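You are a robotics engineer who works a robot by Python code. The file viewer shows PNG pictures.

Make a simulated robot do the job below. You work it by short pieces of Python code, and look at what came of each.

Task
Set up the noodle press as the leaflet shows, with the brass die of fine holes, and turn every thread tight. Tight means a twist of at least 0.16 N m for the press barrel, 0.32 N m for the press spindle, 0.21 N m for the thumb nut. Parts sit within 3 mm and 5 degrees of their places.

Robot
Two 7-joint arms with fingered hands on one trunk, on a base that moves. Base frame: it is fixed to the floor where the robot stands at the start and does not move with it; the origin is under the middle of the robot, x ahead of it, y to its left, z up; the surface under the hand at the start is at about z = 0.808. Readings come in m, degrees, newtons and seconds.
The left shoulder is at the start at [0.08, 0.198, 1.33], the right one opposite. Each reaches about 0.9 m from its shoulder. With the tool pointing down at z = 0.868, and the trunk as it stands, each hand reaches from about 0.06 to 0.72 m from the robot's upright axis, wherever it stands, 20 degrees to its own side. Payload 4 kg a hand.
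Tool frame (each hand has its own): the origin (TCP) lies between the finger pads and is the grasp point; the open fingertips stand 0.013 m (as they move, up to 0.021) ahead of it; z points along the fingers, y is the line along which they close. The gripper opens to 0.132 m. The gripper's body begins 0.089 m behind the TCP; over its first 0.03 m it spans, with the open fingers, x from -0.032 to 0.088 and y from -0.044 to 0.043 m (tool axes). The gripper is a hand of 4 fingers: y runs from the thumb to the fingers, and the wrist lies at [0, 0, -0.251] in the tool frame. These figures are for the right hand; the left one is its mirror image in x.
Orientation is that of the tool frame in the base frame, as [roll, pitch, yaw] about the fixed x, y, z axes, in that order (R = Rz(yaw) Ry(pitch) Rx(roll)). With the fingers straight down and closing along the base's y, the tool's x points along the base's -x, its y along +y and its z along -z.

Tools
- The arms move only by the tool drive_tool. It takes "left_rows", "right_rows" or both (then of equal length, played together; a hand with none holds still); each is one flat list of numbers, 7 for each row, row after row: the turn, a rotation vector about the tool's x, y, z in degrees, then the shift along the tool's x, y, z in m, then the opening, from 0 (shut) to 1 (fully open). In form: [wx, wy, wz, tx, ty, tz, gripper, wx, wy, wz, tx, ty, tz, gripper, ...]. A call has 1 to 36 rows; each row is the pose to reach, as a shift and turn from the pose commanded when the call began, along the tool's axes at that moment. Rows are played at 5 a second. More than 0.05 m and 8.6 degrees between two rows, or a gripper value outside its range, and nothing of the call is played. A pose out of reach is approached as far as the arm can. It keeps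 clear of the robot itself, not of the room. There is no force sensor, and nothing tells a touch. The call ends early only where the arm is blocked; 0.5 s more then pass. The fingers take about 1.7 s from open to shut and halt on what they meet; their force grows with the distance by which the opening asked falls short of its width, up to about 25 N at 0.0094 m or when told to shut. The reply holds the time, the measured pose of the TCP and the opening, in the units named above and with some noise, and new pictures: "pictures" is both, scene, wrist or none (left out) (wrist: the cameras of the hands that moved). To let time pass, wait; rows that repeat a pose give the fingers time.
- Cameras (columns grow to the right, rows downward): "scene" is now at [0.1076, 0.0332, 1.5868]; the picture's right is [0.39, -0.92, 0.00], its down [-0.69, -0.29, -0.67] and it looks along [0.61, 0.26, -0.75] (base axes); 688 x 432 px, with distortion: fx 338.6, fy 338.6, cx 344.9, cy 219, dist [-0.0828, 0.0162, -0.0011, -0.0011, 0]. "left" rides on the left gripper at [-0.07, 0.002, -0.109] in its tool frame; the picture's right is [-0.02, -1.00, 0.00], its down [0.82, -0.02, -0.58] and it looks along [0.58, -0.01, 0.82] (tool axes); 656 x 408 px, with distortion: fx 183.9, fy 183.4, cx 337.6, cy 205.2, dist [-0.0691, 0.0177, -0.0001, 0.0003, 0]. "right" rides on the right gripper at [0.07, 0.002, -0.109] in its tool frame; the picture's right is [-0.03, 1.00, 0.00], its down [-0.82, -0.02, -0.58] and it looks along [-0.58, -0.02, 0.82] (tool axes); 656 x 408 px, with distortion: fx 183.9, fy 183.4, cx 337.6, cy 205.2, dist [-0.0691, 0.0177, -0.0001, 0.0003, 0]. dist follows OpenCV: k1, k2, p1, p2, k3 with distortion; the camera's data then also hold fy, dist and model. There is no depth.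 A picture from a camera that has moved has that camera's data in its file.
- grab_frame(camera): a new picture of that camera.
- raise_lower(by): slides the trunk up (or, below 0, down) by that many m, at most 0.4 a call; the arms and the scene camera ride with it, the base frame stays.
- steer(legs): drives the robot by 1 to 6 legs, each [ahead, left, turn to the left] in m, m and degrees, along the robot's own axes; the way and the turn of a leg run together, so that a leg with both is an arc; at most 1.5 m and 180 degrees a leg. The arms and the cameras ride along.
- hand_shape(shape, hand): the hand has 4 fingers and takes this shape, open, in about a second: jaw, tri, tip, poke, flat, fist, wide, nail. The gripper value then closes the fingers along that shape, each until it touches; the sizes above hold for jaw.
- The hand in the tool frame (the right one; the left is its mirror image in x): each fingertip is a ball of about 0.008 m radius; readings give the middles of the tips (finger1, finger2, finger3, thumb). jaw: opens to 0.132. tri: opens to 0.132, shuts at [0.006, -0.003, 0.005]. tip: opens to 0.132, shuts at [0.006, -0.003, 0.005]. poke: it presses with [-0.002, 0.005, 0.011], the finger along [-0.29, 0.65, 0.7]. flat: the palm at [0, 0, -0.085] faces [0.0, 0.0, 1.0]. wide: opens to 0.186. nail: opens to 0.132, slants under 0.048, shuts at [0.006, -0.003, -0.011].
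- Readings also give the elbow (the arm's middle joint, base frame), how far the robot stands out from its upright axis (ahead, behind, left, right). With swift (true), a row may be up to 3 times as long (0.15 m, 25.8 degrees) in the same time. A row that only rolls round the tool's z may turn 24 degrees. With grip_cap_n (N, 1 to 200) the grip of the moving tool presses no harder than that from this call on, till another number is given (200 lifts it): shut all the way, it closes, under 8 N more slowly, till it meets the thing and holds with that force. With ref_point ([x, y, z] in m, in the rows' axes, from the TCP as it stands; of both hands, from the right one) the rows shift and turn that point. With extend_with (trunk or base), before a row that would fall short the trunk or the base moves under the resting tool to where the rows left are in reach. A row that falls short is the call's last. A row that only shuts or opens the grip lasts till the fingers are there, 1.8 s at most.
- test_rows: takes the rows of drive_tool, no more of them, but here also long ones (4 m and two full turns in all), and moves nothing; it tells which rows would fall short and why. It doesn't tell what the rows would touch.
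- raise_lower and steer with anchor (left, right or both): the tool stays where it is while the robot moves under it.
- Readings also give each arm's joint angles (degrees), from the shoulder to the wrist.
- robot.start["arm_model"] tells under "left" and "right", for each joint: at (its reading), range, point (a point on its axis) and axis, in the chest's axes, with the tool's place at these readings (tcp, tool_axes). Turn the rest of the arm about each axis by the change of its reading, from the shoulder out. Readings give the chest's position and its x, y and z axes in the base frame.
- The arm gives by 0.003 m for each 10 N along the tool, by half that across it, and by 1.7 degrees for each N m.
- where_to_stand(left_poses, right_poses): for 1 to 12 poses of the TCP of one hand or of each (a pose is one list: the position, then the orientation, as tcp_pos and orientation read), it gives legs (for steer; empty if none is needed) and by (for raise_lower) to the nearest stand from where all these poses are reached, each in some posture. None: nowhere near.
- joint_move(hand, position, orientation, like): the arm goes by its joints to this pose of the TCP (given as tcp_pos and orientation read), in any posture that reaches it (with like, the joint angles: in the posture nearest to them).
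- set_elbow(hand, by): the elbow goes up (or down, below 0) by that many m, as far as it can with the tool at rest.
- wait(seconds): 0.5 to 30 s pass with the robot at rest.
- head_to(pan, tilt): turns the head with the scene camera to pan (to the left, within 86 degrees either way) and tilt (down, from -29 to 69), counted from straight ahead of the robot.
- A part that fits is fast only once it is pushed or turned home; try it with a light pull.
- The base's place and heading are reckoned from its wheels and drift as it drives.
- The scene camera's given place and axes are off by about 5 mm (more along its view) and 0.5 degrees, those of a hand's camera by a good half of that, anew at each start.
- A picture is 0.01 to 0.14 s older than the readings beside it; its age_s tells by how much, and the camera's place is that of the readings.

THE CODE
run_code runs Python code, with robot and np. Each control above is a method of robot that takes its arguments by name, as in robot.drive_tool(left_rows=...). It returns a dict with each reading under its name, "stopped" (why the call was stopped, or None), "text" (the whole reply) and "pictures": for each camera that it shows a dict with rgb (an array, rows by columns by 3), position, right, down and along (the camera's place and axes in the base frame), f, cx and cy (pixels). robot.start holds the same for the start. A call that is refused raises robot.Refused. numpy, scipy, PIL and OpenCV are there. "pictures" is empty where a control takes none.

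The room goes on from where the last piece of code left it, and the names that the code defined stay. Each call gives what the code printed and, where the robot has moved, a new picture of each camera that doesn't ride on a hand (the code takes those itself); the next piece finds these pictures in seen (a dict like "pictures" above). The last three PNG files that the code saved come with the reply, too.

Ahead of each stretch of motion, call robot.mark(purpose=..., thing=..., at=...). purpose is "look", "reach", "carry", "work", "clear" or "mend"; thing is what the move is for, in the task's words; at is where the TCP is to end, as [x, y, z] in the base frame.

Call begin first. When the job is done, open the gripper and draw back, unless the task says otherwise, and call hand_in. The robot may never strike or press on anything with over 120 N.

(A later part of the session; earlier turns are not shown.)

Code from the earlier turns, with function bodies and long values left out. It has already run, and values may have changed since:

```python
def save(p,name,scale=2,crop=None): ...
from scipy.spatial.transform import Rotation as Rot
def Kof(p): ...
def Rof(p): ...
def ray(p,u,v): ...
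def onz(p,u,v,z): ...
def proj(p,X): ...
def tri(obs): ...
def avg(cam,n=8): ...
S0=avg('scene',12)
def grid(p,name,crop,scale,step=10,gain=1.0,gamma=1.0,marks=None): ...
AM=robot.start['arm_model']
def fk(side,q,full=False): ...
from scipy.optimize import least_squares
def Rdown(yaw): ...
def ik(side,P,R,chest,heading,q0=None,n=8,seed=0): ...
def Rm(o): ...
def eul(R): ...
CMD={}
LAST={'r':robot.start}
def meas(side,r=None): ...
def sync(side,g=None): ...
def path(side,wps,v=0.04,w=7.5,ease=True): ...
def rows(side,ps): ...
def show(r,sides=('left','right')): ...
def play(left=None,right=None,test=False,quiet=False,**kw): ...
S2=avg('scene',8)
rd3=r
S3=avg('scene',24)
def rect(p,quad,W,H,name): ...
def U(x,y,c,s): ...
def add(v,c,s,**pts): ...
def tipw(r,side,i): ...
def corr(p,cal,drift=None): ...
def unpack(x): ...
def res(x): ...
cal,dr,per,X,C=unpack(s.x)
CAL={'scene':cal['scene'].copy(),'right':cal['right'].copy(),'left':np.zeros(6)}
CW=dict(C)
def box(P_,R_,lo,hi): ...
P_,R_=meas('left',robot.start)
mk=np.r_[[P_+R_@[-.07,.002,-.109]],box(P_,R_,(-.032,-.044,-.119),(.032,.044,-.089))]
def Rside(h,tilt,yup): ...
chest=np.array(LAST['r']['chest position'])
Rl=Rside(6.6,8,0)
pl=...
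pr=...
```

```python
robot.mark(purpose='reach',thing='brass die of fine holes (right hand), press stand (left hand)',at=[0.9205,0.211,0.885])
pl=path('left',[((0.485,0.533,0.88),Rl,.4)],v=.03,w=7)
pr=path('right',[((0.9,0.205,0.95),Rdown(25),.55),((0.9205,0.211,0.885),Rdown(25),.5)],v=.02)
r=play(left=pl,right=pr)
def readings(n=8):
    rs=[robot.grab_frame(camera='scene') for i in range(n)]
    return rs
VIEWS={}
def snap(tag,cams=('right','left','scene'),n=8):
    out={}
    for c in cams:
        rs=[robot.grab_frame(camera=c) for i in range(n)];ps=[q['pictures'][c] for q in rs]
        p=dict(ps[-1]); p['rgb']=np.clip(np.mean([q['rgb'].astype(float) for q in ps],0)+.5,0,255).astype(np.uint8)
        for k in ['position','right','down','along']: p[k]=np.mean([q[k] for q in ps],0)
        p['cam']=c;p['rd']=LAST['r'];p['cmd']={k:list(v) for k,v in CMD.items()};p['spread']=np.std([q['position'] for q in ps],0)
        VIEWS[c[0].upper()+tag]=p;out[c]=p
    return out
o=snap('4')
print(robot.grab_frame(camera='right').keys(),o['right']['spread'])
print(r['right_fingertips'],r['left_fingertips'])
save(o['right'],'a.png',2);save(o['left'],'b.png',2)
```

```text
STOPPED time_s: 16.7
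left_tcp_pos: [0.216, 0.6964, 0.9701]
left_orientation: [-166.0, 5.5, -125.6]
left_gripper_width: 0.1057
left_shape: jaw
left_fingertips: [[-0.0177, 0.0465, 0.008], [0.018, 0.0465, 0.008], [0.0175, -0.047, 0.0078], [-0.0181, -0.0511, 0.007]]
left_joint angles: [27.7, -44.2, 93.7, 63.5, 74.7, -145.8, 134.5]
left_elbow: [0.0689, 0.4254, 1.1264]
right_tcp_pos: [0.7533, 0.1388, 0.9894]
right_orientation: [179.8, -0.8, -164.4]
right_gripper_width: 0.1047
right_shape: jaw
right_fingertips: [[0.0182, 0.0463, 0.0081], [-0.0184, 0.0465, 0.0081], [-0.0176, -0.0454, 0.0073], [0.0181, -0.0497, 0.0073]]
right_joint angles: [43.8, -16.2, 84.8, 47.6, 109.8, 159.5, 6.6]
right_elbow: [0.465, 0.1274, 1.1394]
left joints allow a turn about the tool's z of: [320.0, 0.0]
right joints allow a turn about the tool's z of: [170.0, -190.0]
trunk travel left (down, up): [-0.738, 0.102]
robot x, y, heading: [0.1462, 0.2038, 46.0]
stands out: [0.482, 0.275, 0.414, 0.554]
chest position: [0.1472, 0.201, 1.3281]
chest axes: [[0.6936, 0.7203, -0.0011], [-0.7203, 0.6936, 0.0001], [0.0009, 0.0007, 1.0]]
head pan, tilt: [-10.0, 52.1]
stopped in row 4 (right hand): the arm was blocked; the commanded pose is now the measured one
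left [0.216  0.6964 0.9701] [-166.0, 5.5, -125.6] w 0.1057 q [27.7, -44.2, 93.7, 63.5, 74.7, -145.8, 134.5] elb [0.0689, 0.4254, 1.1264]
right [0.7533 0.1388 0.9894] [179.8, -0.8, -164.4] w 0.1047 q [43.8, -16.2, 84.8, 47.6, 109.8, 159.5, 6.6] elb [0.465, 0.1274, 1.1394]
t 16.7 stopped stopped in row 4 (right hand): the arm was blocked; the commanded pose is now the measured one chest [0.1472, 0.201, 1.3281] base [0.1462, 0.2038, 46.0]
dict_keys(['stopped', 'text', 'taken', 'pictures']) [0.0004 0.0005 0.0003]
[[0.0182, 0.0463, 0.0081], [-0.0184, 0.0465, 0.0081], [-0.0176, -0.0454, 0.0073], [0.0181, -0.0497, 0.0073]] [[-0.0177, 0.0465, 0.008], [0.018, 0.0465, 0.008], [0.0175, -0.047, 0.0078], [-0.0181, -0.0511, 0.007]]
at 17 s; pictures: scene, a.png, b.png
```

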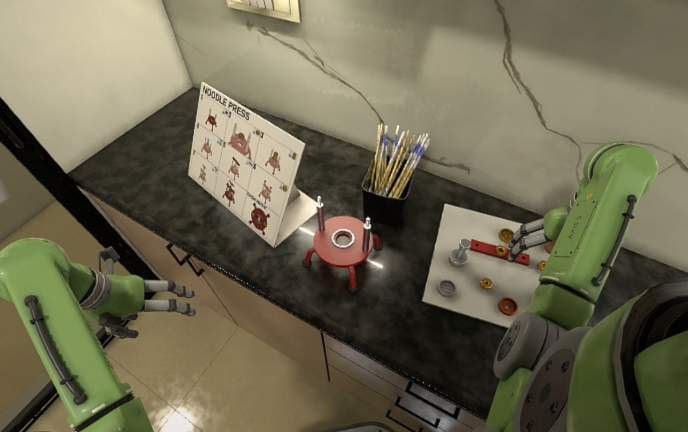

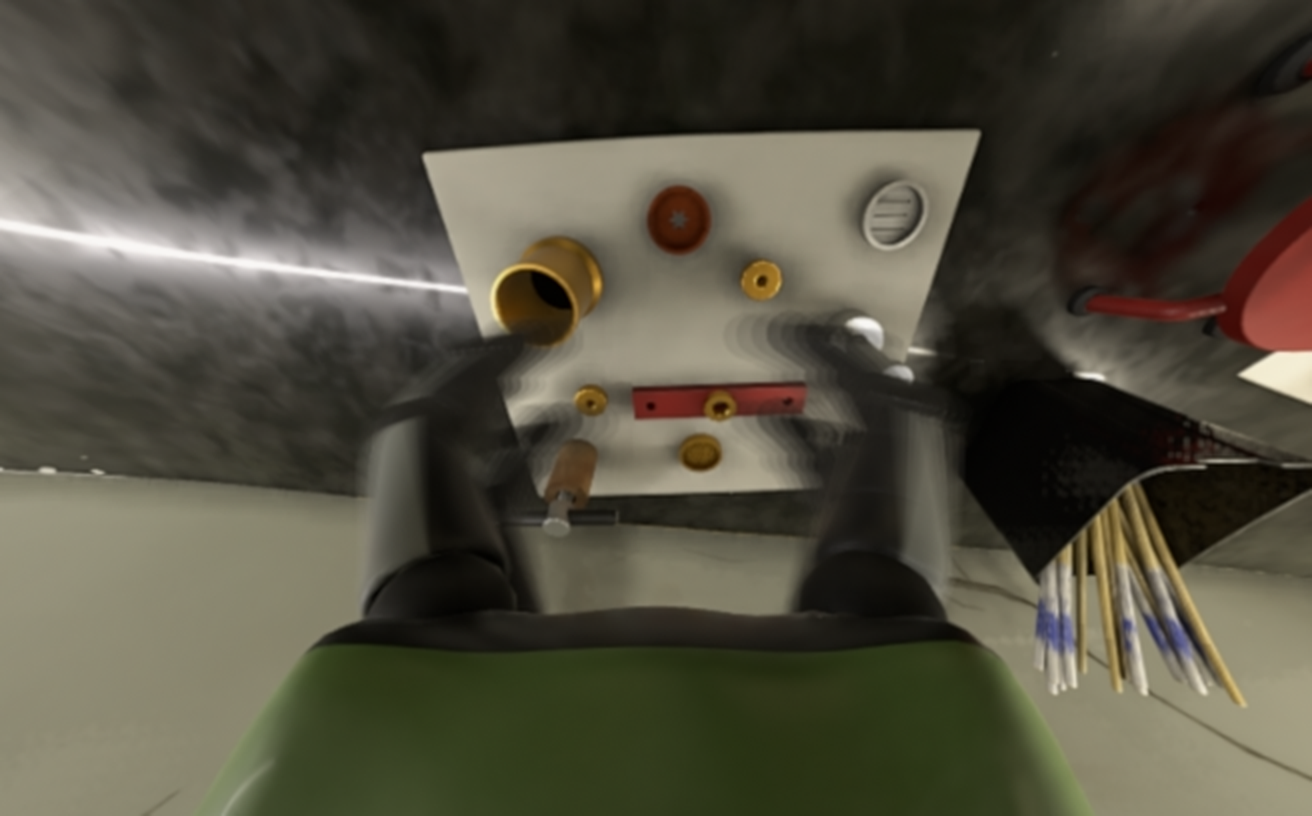

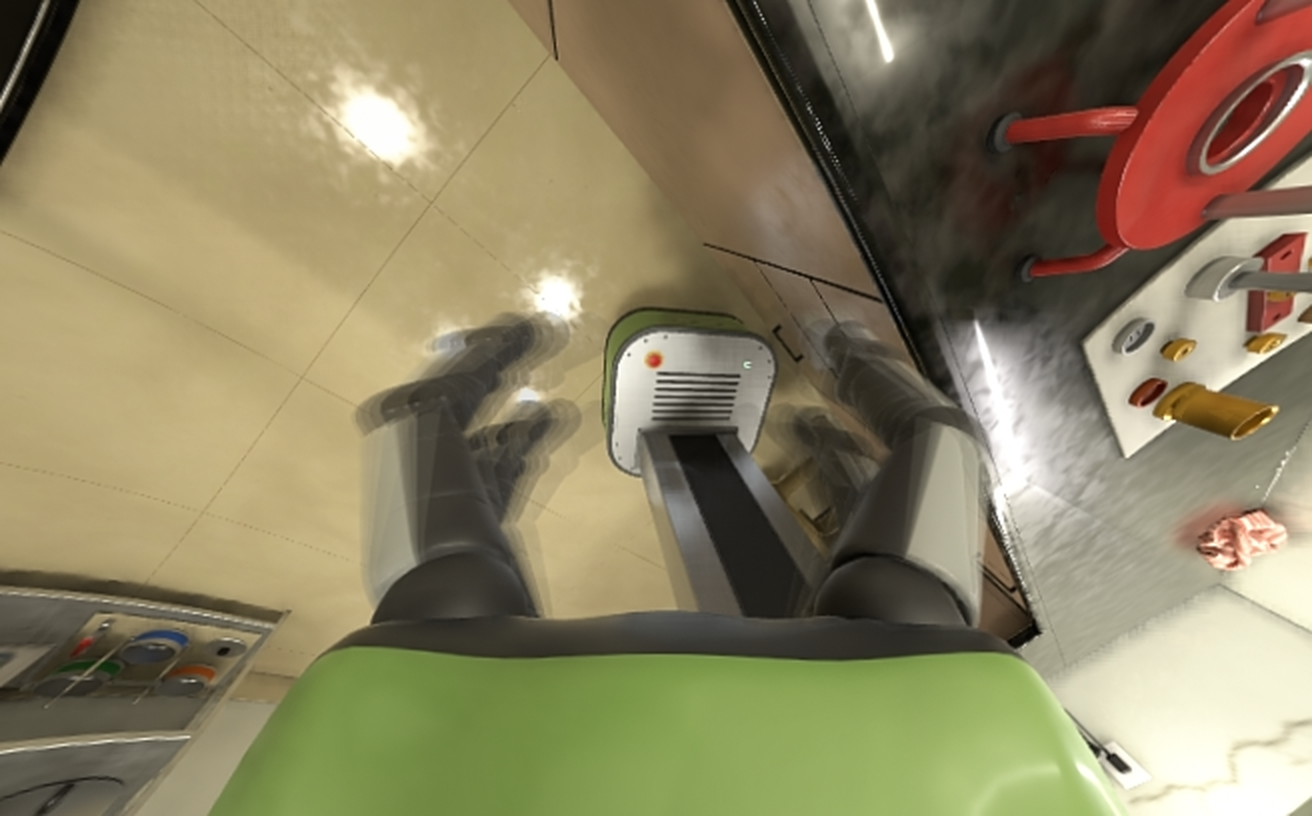

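```python
q=robot.grab_frame(camera='right');print(q['text'],q['taken'])
r=robot.wait(seconds=0.5);LAST['r']=r;print(r['text'])
o=snap('4')
save(o['right'],'a.png',2);save(o['scene'],'b.png',4,(400,120,688,432))
for i in range(5): print(pr[i][0],eul(pr[i][1]),pr[i][2],pl[i][0],eul(pl[i][1]),pl[i][2])
```

```text
taken 
time_s: 17.9
left_tcp_pos: [0.2166, 0.6947, 0.9682]
left_orientation: [-165.9, 5.4, -125.7]
left_gripper_width: 0.1075
left_shape: jaw
left_fingertips: [[-0.0182, 0.0617, 0.0054], [0.0183, 0.0619, 0.0047], [0.0176, -0.0621, 0.0053], [-0.0181, -0.0632, 0.0054]]
left_joint angles: [27.7, -44.2, 93.7, 63.5, 74.7, -145.7, 134.4]
left_elbow: [0.0719, 0.4262, 1.1276]
right_tcp_pos: [0.7537, 0.1388, 0.9893]
right_orientation: [179.8, -0.8, -164.4]
right_gripper_width: 0.1099
right_shape: jaw
right_fingertips: [[0.0183, 0.0627, 0.0049], [-0.0178, 0.0628, 0.0061], [-0.018, -0.0627, 0.0056], [0.0176, -0.0629, 0.0054]]
right_joint angles: [43.8, -16.3, 84.8, 47.7, 109.8, 159.5, 6.6]
right_elbow: [0.4672, 0.1242, 1.1399]
trunk travel left (down, up): [-0.738, 0.102]
robot x, y, heading: [0.1462, 0.2038, 46.0]
stands out: [0.482, 0.275, 0.414, 0.561]
chest position: [0.1477, 0.201, 1.328]
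chest axes: [[0.6937, 0.7203, -0.0013], [-0.7203, 0.6937, 0.0004], [0.0012, 0.0006, 1.0]]
head pan, tilt: [-10.0, 52.1]
[0.726  0.1253 0.9963] [ 179.8181    0.0018 -166.2727] 0.9590909090909091 [0.1772 0.7149 0.9794] [-174.6747    2.434  -130.9224] 0.9571428571428572
[0.7434 0.1332 0.9916] [ 179.8363    0.0032 -165.1455] 0.9181818181818182 [0.2009 0.7009 0.9717] [-169.0132    4.5565 -127.6168] 0.9142857142857143
[0.7608 0.1412 0.987 ] [ 179.8545    0.0043 -164.0182] 0.8772727272727273 [0.2245 0.6869 0.9641] [-163.2198    6.3391 -124.1062] 0.8714285714285714
[0.7782 0.1492 0.9824] [ 179.8727    0.005  -162.8909] 0.8363636363636364 [0.2482 0.6729 0.9564] [-157.3075    7.7559 -120.42  ] 0.8285714285714286
[0.7956 0.1572 0.9778] [ 179.8909    0.0054 -161.7636] 0.7954545454545454 [0.2719 0.6589 0.9488] [-151.297     8.785  -116.5945] 0.7857142857142857
at 18 s; pictures: scene, a.png, b.png
```

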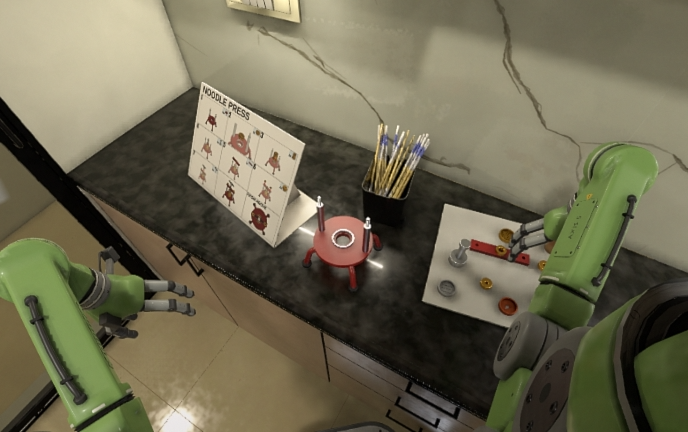

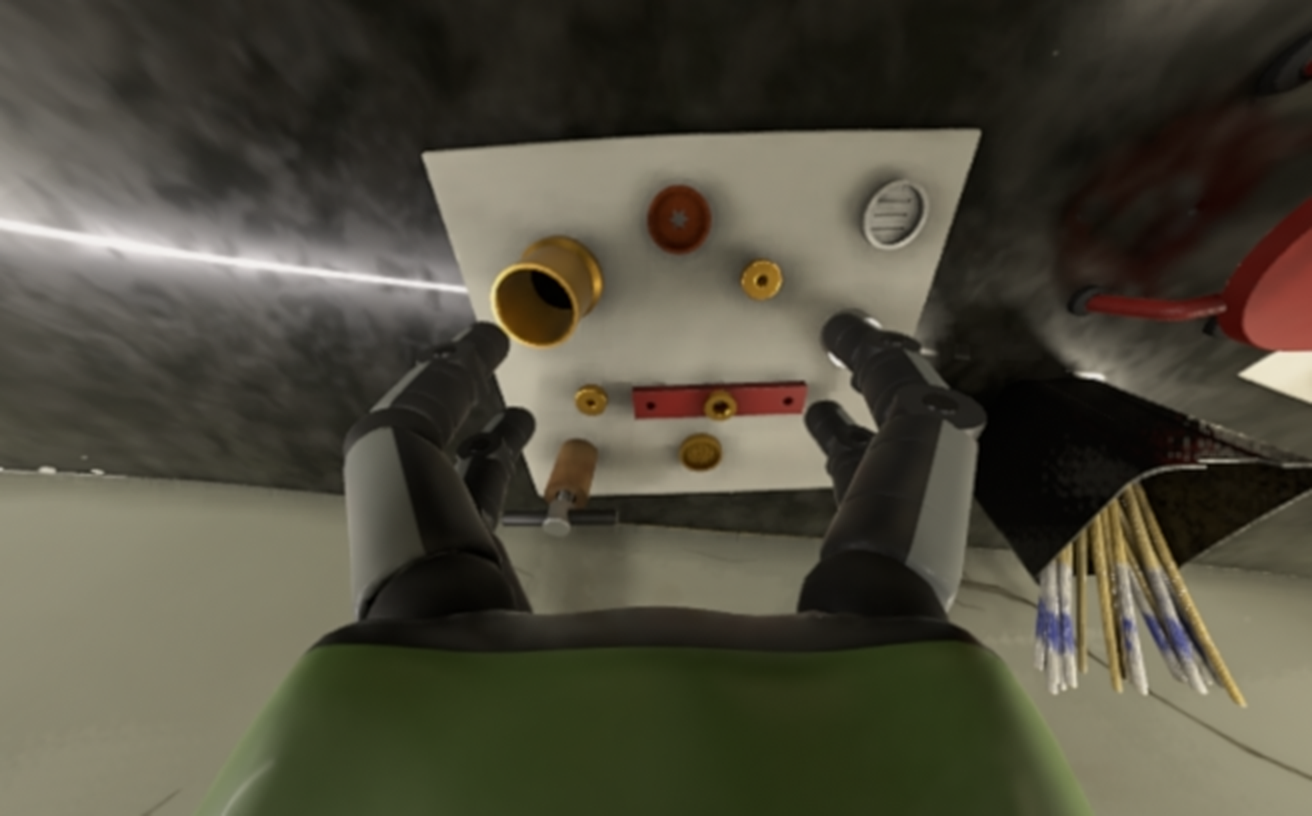

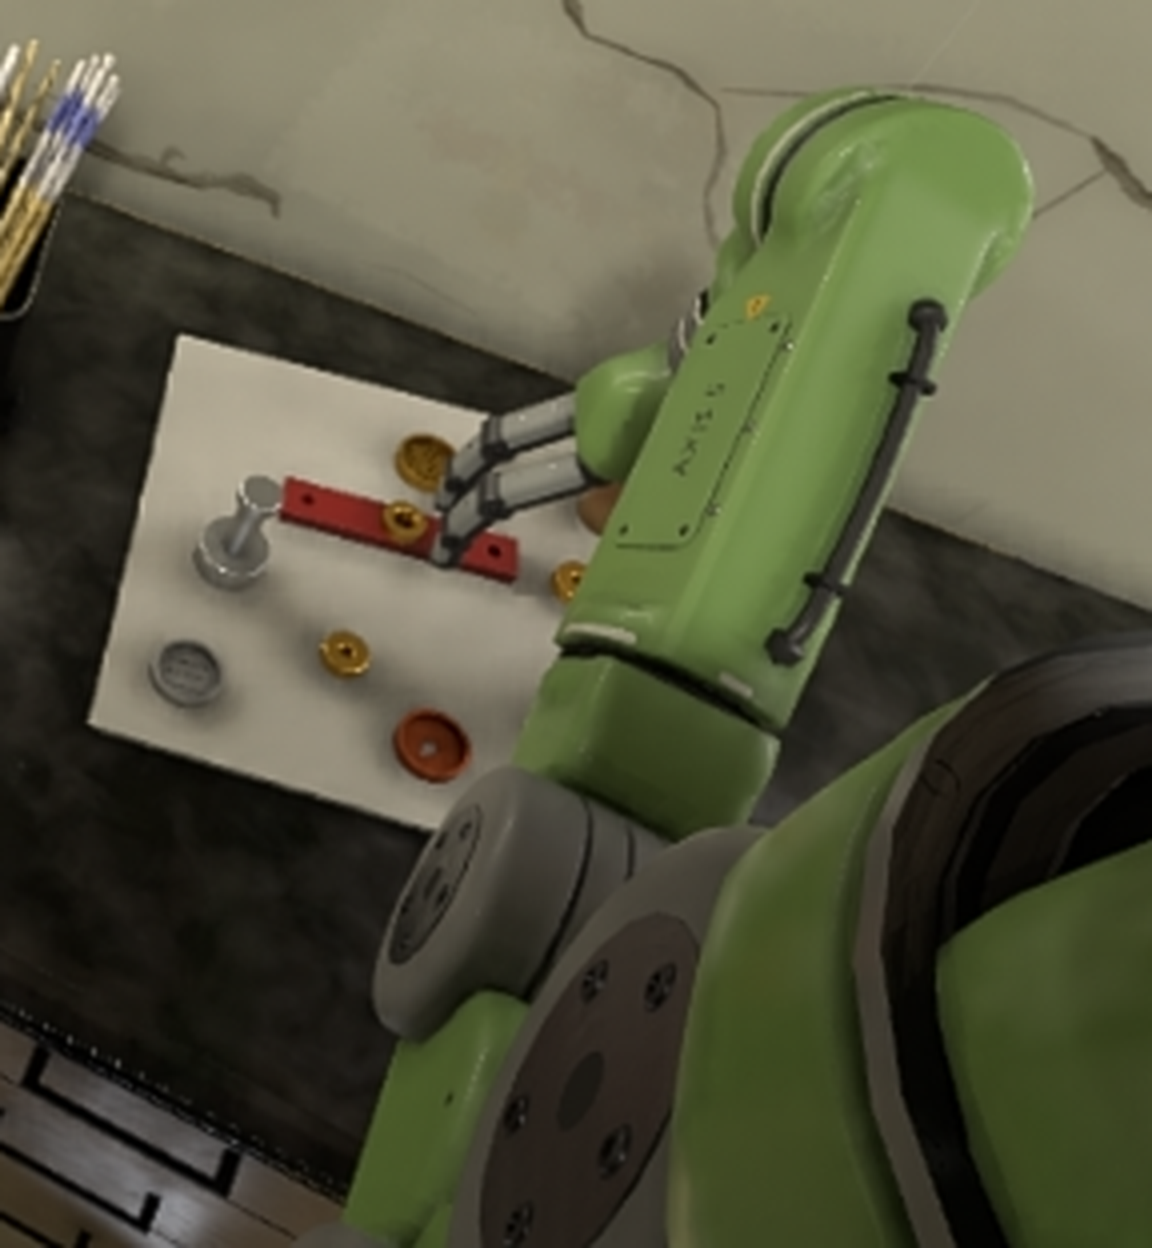

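```python
grid(S0,'a.png',(590,0,688,50),10,gamma=.7);grid(S2,'b.png',(530,0,688,60),8,gamma=.7)
grid(VIEWS['R4'],'c.png',(0,220,656,408),2,20,gamma=.5)
```

```text
at 18 s; pictures: a.png, b.png, c.png
```

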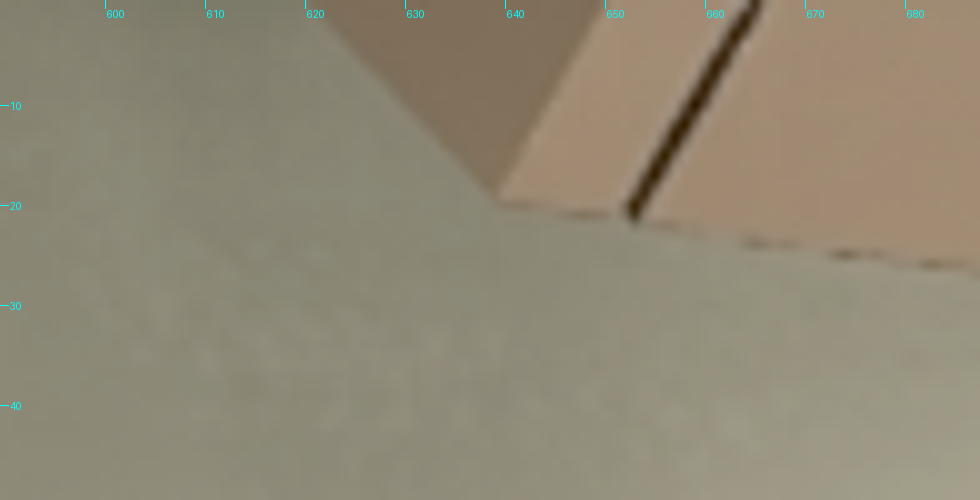

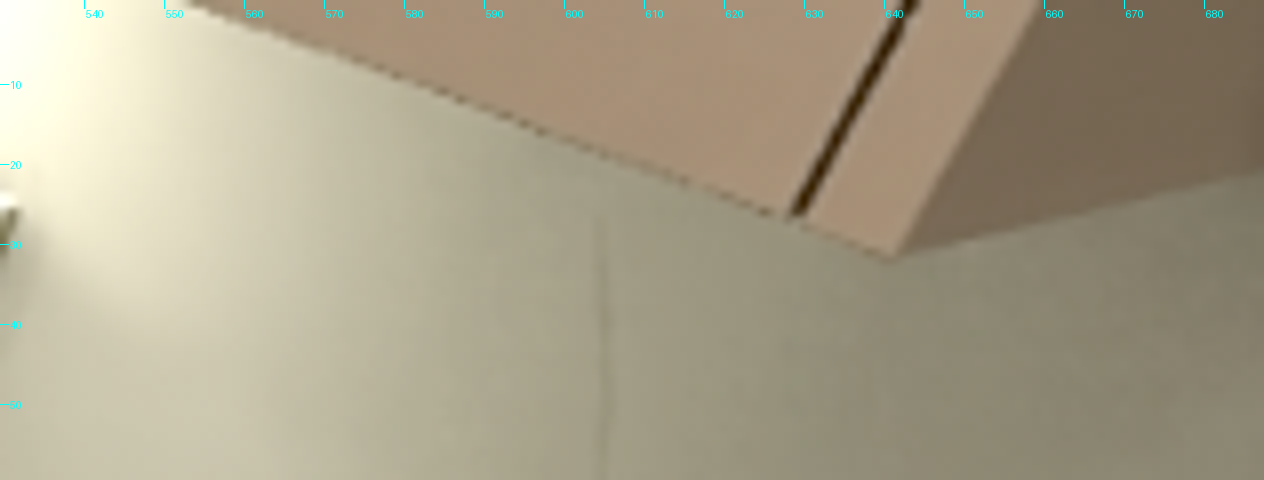

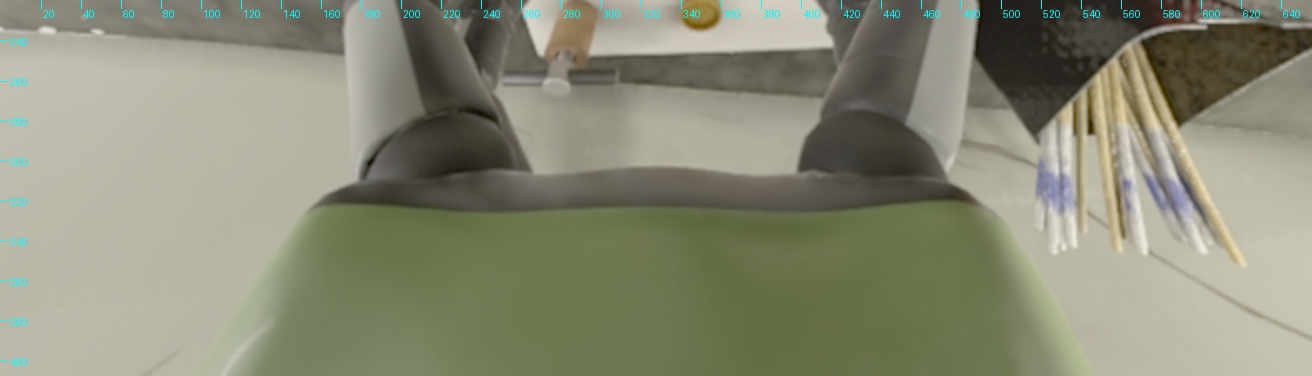

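```python
for z in (1.28,1.32,1.36,1.40,1.45):
    print(z,onz(CW['S0'],639,20,z),onz(CW['S0'],687,26.5,z),onz(CW['S0'],621,0,z),'|',onz(CW['S2'],641,32,z),onz(CW['S2'],552,0,z),onz(CW['S2'],687,21,z))
print(onz(CW['S3'],560,225,.808),onz(CW['S3'],200,90,.808))
```

```text
1.28 [ 1.4225 -0.3488  1.28  ] [ 1.442  -0.4825  1.28  ] [ 1.6353 -0.3265  1.28  ] | [1.2419 0.814  1.28  ] [1.2023 1.1113 1.28  ] [1.4984 0.8421 1.28  ]
1.32 [ 1.2495 -0.2991  1.32  ] [ 1.2665 -0.4151  1.32  ] [ 1.4344 -0.2797  1.32  ] | [1.097  0.7354 1.32  ] [1.0625 0.9938 1.32  ] [1.3198 0.7598 1.32  ]
1.36 [ 1.0765 -0.2493  1.36  ] [ 1.0909 -0.3477  1.36  ] [ 1.2334 -0.2328  1.36  ] | [0.952  0.6568 1.36  ] [0.9227 0.8763 1.36  ] [1.1413 0.6775 1.36  ]
1.4 [ 0.9035 -0.1995  1.4   ] [ 0.9153 -0.2804  1.4   ] [ 1.0324 -0.1859  1.4   ] | [0.8071 0.5782 1.4   ] [0.783  0.7588 1.4   ] [0.9628 0.5953 1.4   ]
1.45 [ 0.6872 -0.1372  1.45  ] [ 0.6958 -0.1962  1.45  ] [ 0.7811 -0.1274  1.45  ] | [0.6259 0.48   1.45  ] [0.6083 0.6119 1.45  ] [0.7396 0.4924 1.45  ]
[1.0632 0.0889 0.808 ] [0.9078 1.509  0.808 ]
at 18 s; pictures: none, as the robot has not moved
```

```python
def smooth(side,wps,v=0.03,w=6.5,acc=0.012,gstep=.12):
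    """polyline with rounded corners and eased ends; wps (P,R,g)"""
    cur=CMD[side]; K=[(np.array(cur[0]),cur[1],cur[2])]
    for a in wps: K.append((np.array(a[0],float) if a[0] is not None else K[-1][0], a[1] if a[1] is not None else K[-1][1], a[2] if a[2] is not None else K[-1][2]))
    RV=[Rot.from_matrix(a[1].T@b[1]).as_rotvec() for a,b in zip(K[:-1],K[1:])]
    L=np.array([max(np.linalg.norm(b[0]-a[0])/(wps[i][3] if len(wps[i])>3 else v),np.degrees(np.linalg.norm(RV[i]))/w,abs(b[2]-a[2])/gstep,1e-4) for i,(a,b) in enumerate(zip(K[:-1],K[1:]))])
    T=L.sum();n=int(np.ceil(T+ (1.3 if T>2 else 0)))
    wt=np.ones(n)
    if T>2: wt[0]=wt[-1]=.35
    s=np.cumsum(wt)/wt.sum()*T;c=np.r_[0,np.cumsum(L)];out=[]
    for x in s:
        i=min(np.searchsorted(c,x-1e-9)-1,len(L)-1);i=max(i,0);t=np.clip((x-c[i])/L[i],0,1);a,b=K[i],K[i+1]
        out.append((a[0]+(b[0]-a[0])*t,a[1]@Rot.from_rotvec(RV[i]*t).as_matrix(),a[2]+(b[2]-a[2])*t))
    return out
sync('left',.83);sync('right',.836)
pr=smooth('right',[((0.895,0.203,0.95),Rdown(25),.55),((0.9205,0.211,0.885),Rdown(25),.5)],v=.02)
play(right=pr,test=True)
robot.mark(purpose='reach',thing='brass die of fine holes',at=[0.9205,0.211,0.885])
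r=play(right=pr)
print(r['right_fingertips'])
o=snap('5',('right','scene'))
save(o['right'],'a.png',2)
```

```text
every row is in reach
right fingertips at the last pose, as now bent (base frame): [[0.878, 0.26, 0.879], [0.91, 0.275, 0.88], [0.963, 0.161, 0.88], [0.931, 0.146, 0.881]]
STOPPED time_s: 19.2
left_tcp_pos: [0.2143, 0.694, 0.9692]
left_orientation: [-165.9, 5.5, -125.6]
left_gripper_width: 0.1075
left_shape: jaw
left_fingertips: [[-0.0182, 0.0617, 0.0054], [0.0183, 0.0619, 0.0047], [0.0176, -0.0621, 0.0053], [-0.0181, -0.0632, 0.0054]]
left_joint angles: [27.8, -43.8, 92.3, 64.5, 74.8, -145.9, 134.5]
left_elbow: [0.0719, 0.4262, 1.1276]
right_tcp_pos: [0.79, 0.1529, 0.9796]
right_orientation: [179.9, -0.7, -162.1]
right_gripper_width: 0.077
right_shape: jaw
right_fingertips: [[0.0176, 0.0387, 0.0057], [-0.0181, 0.0386, 0.0058], [-0.0185, -0.0398, 0.0054], [0.0176, -0.0442, 0.0067]]
right_joint angles: [41.9, -5.7, 77.3, 41.2, 118.0, 150.0, 14.4]
right_elbow: [0.4962, 0.1313, 1.1482]
right joints allow a turn about the tool's z of: [170.0, -200.0]
trunk travel left (down, up): [-0.741, 0.099]
robot x, y, heading: [0.1462, 0.2038, 46.0]
stands out: [0.481, 0.275, 0.414, 0.57]
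chest position: [0.1472, 0.2009, 1.3323]
chest axes: [[0.6936, 0.7204, -0.0006], [-0.7204, 0.6936, 0.0001], [0.0005, 0.0004, 1.0]]
head pan, tilt: [-10.0, 52.1]
stopped in row 5 (left hand): the arm was blocked (arm near the robot's body); the commanded pose is now the measured one
right [0.79   0.1529 0.9796] [179.9, -0.7, -162.1] w 0.077 q [41.9, -5.7, 77.3, 41.2, 118.0, 150.0, 14.4] elb [0.4962, 0.1313, 1.1482]
t 19.2 stopped stopped in row 5 (left hand): the arm was blocked (arm near the robot's body); the commanded pose is now the measured one chest [0.1472, 0.2009, 1.3323] base [0.1462, 0.2038, 46.0]
[[0.0176, 0.0387, 0.0057], [-0.0181, 0.0386, 0.0058], [-0.0185, -0.0398, 0.0054], [0.0176, -0.0442, 0.0067]]
at 20 s; pictures: scene, a.png
```

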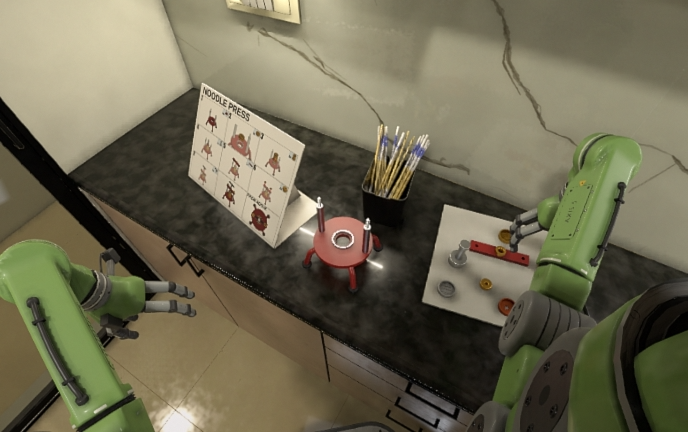

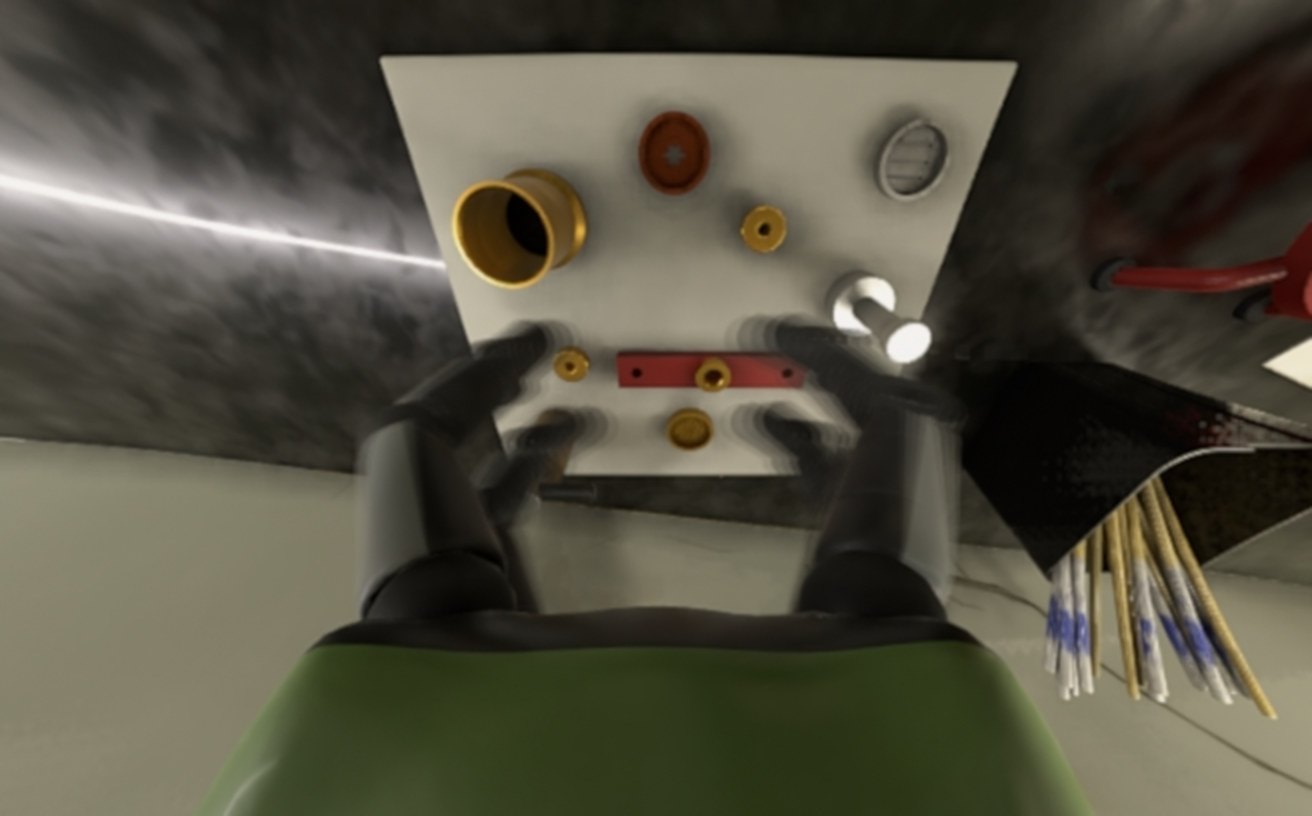

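```python
sync('left',.83);sync('right',.72)
chest=np.array(LAST['r']['chest position']);Rc=Rot.from_euler('z',46.05,degrees=True).as_matrix()
def track(side,ps,q0):
    q=np.array(q0,float);rg=np.array(AM[side]['range']);out=[]
    for P_,R_,g in ps:
        p=Rc.T@(P_-chest);Q=Rc.T@R_;x0=np.clip(q,rg[:,0]+.01,rg[:,1]-.01)
        def f(q):
            a,b=fk(side,q);return np.r_[(a-p)*1000,Rot.from_matrix(b@Q.T).as_rotvec()*300,(q-x0)*1e-2]
        s=least_squares(f,x0,bounds=(rg[:,0],rg[:,1]));q=s.x;out.append((q,np.linalg.norm(s.fun[:6]),fk(side,q,True)[2]))
    return out
P0,R0_,_=CMD['left'];W0=P0-.251*R0_[:,2];P1=np.array([0.485,0.533,0.88]);W1=P1-.251*Rl[:,2]
print(W0,W1)
rv=Rot.from_matrix(R0_.T@Rl).as_rotvec();print(np.degrees(np.linalg.norm(rv)))
pl=[];n=16
for k in range(1,n+1):
    t=k/n;t=t*t*(3-2*t)*.5+.5*t
    R_=R0_@Rot.from_rotvec(rv*t).as_matrix()
    W=W0+(W1-W0)*t+np.array([0.055,0.0,0.0])*np.sin(np.pi*t**.7)
    pl.append((W+.251*R_[:,2],R_,.83+(.4-.83)*min(1,t*1.5)))
for p,(q,e,pts) in zip(pl,track('left',pl,LAST['r']['left_joint angles'])): print(p[0],q.round(0),round(e,1),pts[2],pts[3])
play(left=pl,test=True);
```

```text
[0.151  0.7106 1.2115] [0.2381 0.5044 0.9149]
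76.98987986165652
[0.2449 0.6845 0.9614] [  24.  -43.   89.   65.   73. -141.  136.] 0.0 [-0.0263  0.1499 -0.1232] [ 0.1076  0.21   -0.2123]
[0.2744 0.6727 0.9521] [  21.  -43.   86.   67.   71. -135.  137.] 0.0 [-0.0286  0.1559 -0.1233] [ 0.1039  0.2066 -0.22  ]
[0.305  0.6593 0.9421] [  18.  -43.   83.   69.   70. -127.  137.] 0.0 [-0.0308  0.162  -0.1233] [ 0.0986  0.2032 -0.2284]
[0.3355 0.645  0.9319] [  14.  -43.   79.   71.   68. -119.  137.] 0.0 [-0.0328  0.1682 -0.1231] [ 0.0918  0.2002 -0.2369]
[0.3648 0.6303 0.9223] [  11.  -43.   75.   72.   66. -110.  136.] 0.0 [-0.0345  0.1741 -0.1227] [ 0.0837  0.1978 -0.245 ]
[0.3916 0.6158 0.9135] [   8.  -43.   72.   74.   65. -101.  135.] 0.0 [-0.0361  0.1799 -0.1222] [ 0.0745  0.1962 -0.2525]
[0.4153 0.6019 0.9059] [  6. -44.  68.  75.  65. -91. 133.] 0.0 [-0.0374  0.1853 -0.1216] [ 0.0646  0.1954 -0.2593]
[0.4354 0.5891 0.8996] [  3. -44.  64.  75.  65. -81. 130.] 0.0 [-0.0385  0.1906 -0.121 ] [ 0.0543  0.1955 -0.2654]
[0.4516 0.5774 0.8945] [  0. -44.  61.  76.  66. -71. 127.] 0.0 [-0.039   0.1956 -0.1206] [ 0.0442  0.1964 -0.2708]
[0.4641 0.5671 0.8906] [ -2. -44.  57.  76.  68. -62. 123.] 0.0 [-0.0388  0.2005 -0.1208] [ 0.0348  0.1981 -0.2759]
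[0.4731 0.5583 0.8876] [ -4. -43.  53.  76.  72. -54. 118.] 0.0 [-0.0376  0.2051 -0.1216] [ 0.0264  0.2005 -0.2809]
[0.4792 0.5508 0.8853] [ -7. -43.  49.  77.  77. -46. 112.] 0.0 [-0.0352  0.2095 -0.1235] [ 0.0192  0.2034 -0.2862]
[0.4828 0.5446 0.8835] [ -9. -41.  44.  78.  84. -40. 105.] 0.0 [-0.0315  0.2133 -0.1263] [ 0.0133  0.2066 -0.2919]
[0.4846 0.5397 0.8821] [-11. -39.  39.  79.  92. -35.  97.] 0.0 [-0.0265  0.2164 -0.13  ] [ 0.0087  0.2099 -0.2979]
[0.4852 0.5358 0.8809] [-13. -37.  34.  80. 100. -32.  89.] 0.0 [-0.0209  0.2187 -0.1339] [ 0.0052  0.2131 -0.3035]
[0.485 0.533 0.88 ] [-14. -35.  29.  82. 109. -30.  82.] 0.0 [-0.0155  0.2202 -0.1374] [ 0.0029  0.2157 -0.3081]
every row is in reach
left fingertips at the last pose, as now bent (base frame): [[0.48, 0.551, 0.818], [0.484, 0.515, 0.818], [0.501, 0.517, 0.941], [0.497, 0.553, 0.942]]
at 20 s; pictures: scene
```

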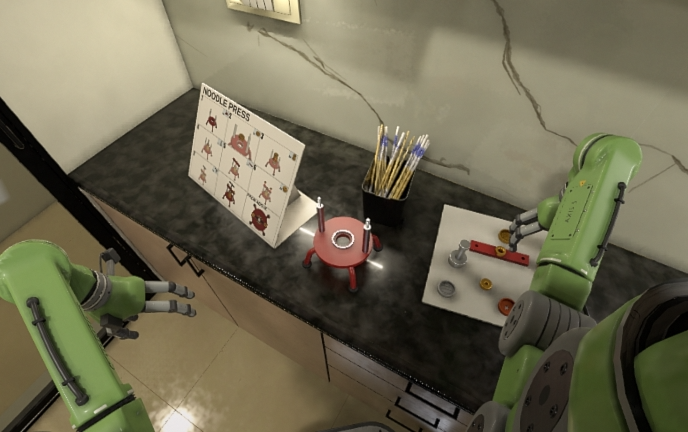

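```python
robot.mark(purpose='reach',thing='press stand',at=[0.485,0.533,0.88])
r=play(left=pl)
print(r['text'])
```

```text
STOPPED time_s: 20.4
left_tcp_pos: [0.2167, 0.6954, 0.9693]
left_orientation: [-165.9, 5.5, -125.6]
left_gripper_width: 0.1043
left_shape: jaw
left_fingertips: [[-0.0185, 0.056, 0.0063], [0.0178, 0.0566, 0.0056], [0.0177, -0.0564, 0.0062], [-0.0181, -0.0577, 0.0064]]
left_joint angles: [27.8, -43.7, 92.2, 64.4, 74.8, -145.8, 134.5]
left_elbow: [0.0719, 0.4262, 1.1276]
right_tcp_pos: [0.7907, 0.1537, 0.9783]
right_orientation: [-180.0, -0.9, -161.9]
right_gripper_width: 0.0878
right_shape: jaw
right_fingertips: [[0.0184, 0.0529, 0.0049], [-0.0176, 0.0534, 0.005], [-0.0177, -0.0526, 0.0048], [0.018, -0.0524, 0.0044]]
right_joint angles: [41.8, -5.6, 77.2, 41.1, 118.0, 150.0, 14.4]
right_elbow: [0.4962, 0.1313, 1.1482]
left joints allow a turn about the tool's z of: [320.0, 0.0]
trunk travel left (down, up): [-0.741, 0.099]
robot x, y, heading: [0.1462, 0.2038, 46.0]
stands out: [0.482, 0.275, 0.414, 0.575]
chest position: [0.1479, 0.2007, 1.3308]
chest axes: [[0.6937, 0.7203, -0.0015], [-0.7203, 0.6937, 0.0006], [0.0014, 0.0007, 1.0]]
head pan, tilt: [-10.0, 52.1]
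stopped in row 1 (left hand): the arm was blocked (arm near the robot's body); the commanded pose is now the measured one
left [0.2167 0.6954 0.9693] [-165.9, 5.5, -125.6] w 0.1043 q [27.8, -43.7, 92.2, 64.4, 74.8, -145.8, 134.5] elb [0.0719, 0.4262, 1.1276]
t 20.4 stopped stopped in row 1 (left hand): the arm was blocked (arm near the robot's body); the commanded pose is now the measured one chest [0.1479, 0.2007, 1.3308] base [0.1462, 0.2038, 46.0]
time_s: 20.4
left_tcp_pos: [0.2167, 0.6954, 0.9693]
left_orientation: [-165.9, 5.5, -125.6]
left_gripper_width: 0.1043
left_shape: jaw
left_fingertips: [[-0.0185, 0.056, 0.0063], [0.0178, 0.0566, 0.0056], [0.0177, -0.0564, 0.0062], [-0.0181, -0.0577, 0.0064]]
left_joint angles: [27.8, -43.7, 92.2, 64.4, 74.8, -145.8, 134.5]
left_elbow: [0.0719, 0.4262, 1.1276]
right_tcp_pos: [0.7907, 0.1537, 0.9783]
right_orientation: [-180.0, -0.9, -161.9]
right_gripper_width: 0.0878
right_shape: jaw
right_fingertips: [[0.0184, 0.0529, 0.0049], [-0.0176, 0.0534, 0.005], [-0.0177, -0.0526, 0.0048], [0.018, -0.0524, 0.0044]]
right_joint angles: [41.8, -5.6, 77.2, 41.1, 118.0, 150.0, 14.4]
right_elbow: [0.4962, 0.1313, 1.1482]
left joints allow a turn about the tool's z of: [320.0, 0.0]
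trunk travel left (down, up): [-0.741, 0.099]
robot x, y, heading: [0.1462, 0.2038, 46.0]
stands out: [0.482, 0.275, 0.414, 0.575]
chest position: [0.1479, 0.2007, 1.3308]
chest axes: [[0.6937, 0.7203, -0.0015], [-0.7203, 0.6937, 0.0006], [0.0014, 0.0007, 1.0]]
head pan, tilt: [-10.0, 52.1]
stopped in row 1 (left hand): the arm was blocked (arm near the robot's body); the commanded pose is now the measured one
at 20 s; pictures: scene
```

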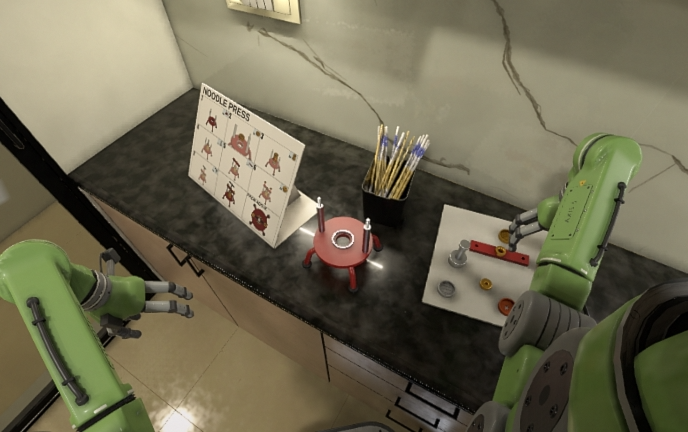

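```python
sync('left',.8);sync('right',.68)
q0=np.array(LAST['r']['left_joint angles'])
P1=np.array([0.485,0.533,0.885])
best=None
for j3 in (10,20,30,40,50):
    def f(q):
        a,b=fk('left',q);return np.r_[(a-Rc.T@(P1-chest))*1000,Rot.from_matrix(b@(Rc.T@Rl).T).as_rotvec()*300,(q[2]-j3)]
    s=least_squares(f,[-14,-35,29,82,109,-30,82.]);print(j3,s.x.round(1),round(s.cost,2))
    if j3==30:q1=s.x
P0,R0_,_=CMD['left'];a0,b0=fk('left',q0);off=P0-(chest+Rc@a0)
pl=[];n=18
for k in range(1,n+1):
    t=k/n
    q=q0+(q1-q0)*(t*t*(3-2*t)*.7+.3*t)
    bump=np.sin(np.pi*t**.45)
    q[1]+=17*bump;q[2]-=9*bump;q[3]-=9*bump
    a,b=fk('left',q);pl.append((chest+Rc@a+off*(1-t),Rc@b,.8-.4*min(1,t*1.6)))
    print(pl[-1][0],eul(pl[-1][1]).round(0),q.round(0))
play(left=pl,test=True);
```

```text
10 [-14.2 -25.8  10.   95.4 100.6 -29.   90.2] 0.0
20 [-14.2 -30.8  20.   89.1 103.4 -29.1  87.2] 0.0
30 [-14.2 -35.7  30.   82.3 107.1 -29.4  83.1] 0.0
40 [-14.2 -40.5  40.   74.8 111.8 -29.9  78.2] 0.0
50 [-14.2 -45.1  50.   66.7 117.3 -30.8  72.7] 0.0
[0.2434 0.7241 0.9545] [-163.    6. -126.] [  27.  -31.   84.   58.   76. -143.  133.]
[0.2707 0.7231 0.9475] [-159.    7. -127.] [  25.  -28.   80.   57.   77. -139.  132.]
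[0.3027 0.714  0.9413] [-154.    9. -127.] [  24.  -26.   77.   57.   78. -134.  129.]
[0.3376 0.6992 0.9366] [-148.   11. -127.] [  21.  -25.   74.   58.   80. -128.  127.]
[0.3734 0.6803 0.9339] [-142.   13. -126.] [  19.  -25.   70.   59.   82. -121.  123.]
[0.408  0.6588 0.9335] [-135.   15. -125.] [  16.  -25.   66.   61.   84. -113.  120.]
[0.4393 0.6365 0.9351] [-127.   17. -122.] [  13.  -26.   62.   63.   86. -105.  116.]
[0.4661 0.6149 0.9378] [-120.   17. -119.] [ 10. -26.  58.  65.  89. -96. 113.]
[0.4874 0.5955 0.9403] [-113.   17. -115.] [  7. -27.  54.  67.  91. -88. 109.]
[0.5029 0.5792 0.9414] [-108.   16. -110.] [  4. -28.  50.  69.  93. -79. 105.]
[0.5129 0.5663 0.9401] [-103.   14. -106.] [  1. -29.  47.  71.  96. -70. 101.]
[0.5176 0.5566 0.9358] [ -99.   11. -101.] [ -2. -29.  43.  73.  98. -62.  98.]
[0.5179 0.5497 0.9286] [-97.   9. -97.] [ -5. -30.  40.  75. 100. -54.  94.]
[0.5144 0.5447 0.9191] [-96.   6. -93.] [ -8. -31.  37.  77. 102. -47.  91.]
[0.5083 0.541  0.9085] [-96.   4. -90.] [-10. -32.  34.  78. 104. -41.  88.]
[0.5005 0.538  0.8984] [-97.   2. -87.] [-12. -33.  32.  80. 105. -36.  86.]
[0.4924 0.5354 0.8901] [-97.   1. -85.] [-13. -35.  31.  81. 106. -32.  84.]
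[0.485 0.533 0.885] [-98.   0. -83.] [-14. -36.  30.  82. 107. -29.  83.]
every row is in reach
left fingertips at the last pose, as now bent (base frame): [[0.479, 0.549, 0.829], [0.483, 0.514, 0.829], [0.499, 0.515, 0.94], [0.495, 0.551, 0.942]]
at 20 s; pictures: scene
```

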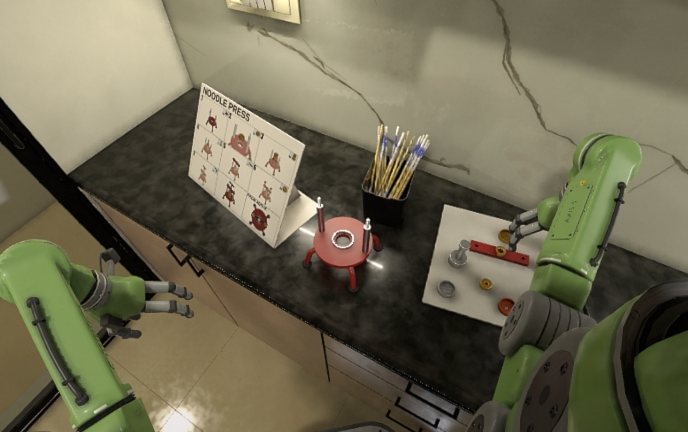

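```python
xs=[.433,.453,.467,.476,.481,.484]+[.485]*6
for k,x in enumerate(xs): pl[6+k][0][0]=x
for k in range(6,18): pl[k][0][2]=min(pl[k][0][2],0.933-(k-6)/11*.048)
play(left=pl,test=True)
robot.mark(purpose='mend',thing='left arm off the trunk, on its way to the press stand',at=[0.485,0.533,0.885])
r=play(left=pl)
print(r['left_fingertips'])
```

```text
every row is in reach
left fingertips at the last pose, as now bent (base frame): [[0.479, 0.549, 0.829], [0.483, 0.514, 0.829], [0.499, 0.515, 0.94], [0.495, 0.551, 0.942]]
left [0.4827 0.5318 0.8847] [-98.3, 0.0, -83.4] w 0.0526 q [-14.5, -45.4, 48.6, 69.1, 115.8, -30.1, 73.8] elb [-0.0044, 0.3565, 1.0489]
t 25.0 stopped None chest [0.1486, 0.2022, 1.3314] base [0.1462, 0.2038, 46.0]
[[-0.0185, 0.0335, 0.0051], [0.0183, 0.0337, 0.0048], [0.018, -0.034, 0.0047], [-0.0177, -0.0336, 0.0045]]
at 25 s; pictures: scene
```

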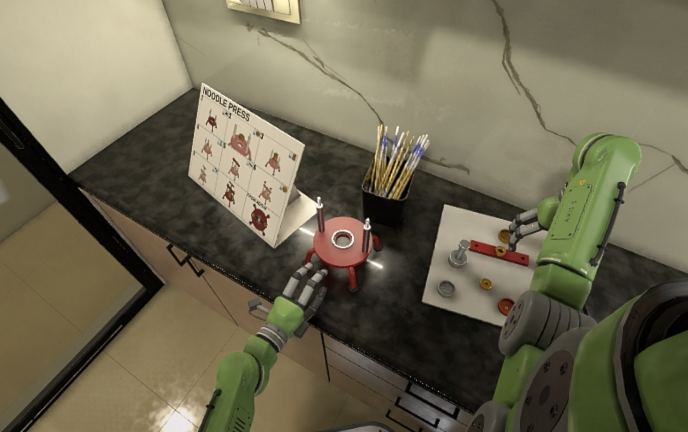

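```python
o=snap('5',('right',))
sync('right',.68)
pr=smooth('right',[((0.895,0.203,0.95),Rdown(25),.55),((0.9205,0.211,0.885),Rdown(25),.5)],v=.02)
robot.mark(purpose='reach',thing='brass die of fine holes',at=[0.9205,0.211,0.885])
r=play(right=pr,pictures='both')
print(r['right_fingertips'],r['pictures'].keys())
p=r['pictures']['right'];P_,R_=meas('right');print(R_.T@(p['position']-P_),R_.T@Rof(p))
import time;time.sleep(1.0)
o=snap('6')
save(o['right'],'a.png',2);save(o['left'],'b.png',2)
```

```text
right [0.9189 0.2119 0.8856] [180.0, 0.0, -155.2] w 0.066 q [37.1, 39.1, 26.0, 27.6, 142.8, 113.3, 37.0] elb [0.6125, 0.1646, 1.1584]
t 28.4 stopped None chest [0.1499, 0.2007, 1.3282] base [0.1462, 0.2038, 46.0]
[[0.0178, 0.0413, 0.0049], [-0.018, 0.0414, 0.0053], [-0.0176, -0.0414, 0.005], [0.0173, -0.0416, 0.0061]] dict_keys(['scene', 'right'])
[ 0.0704  0.0016 -0.1092] [[-0.0257 -0.8163 -0.5772]
 [ 0.9997 -0.0212 -0.0143]
 [-0.0005 -0.5774  0.8164]]
at 28 s; pictures: scene, a.png, b.png
```

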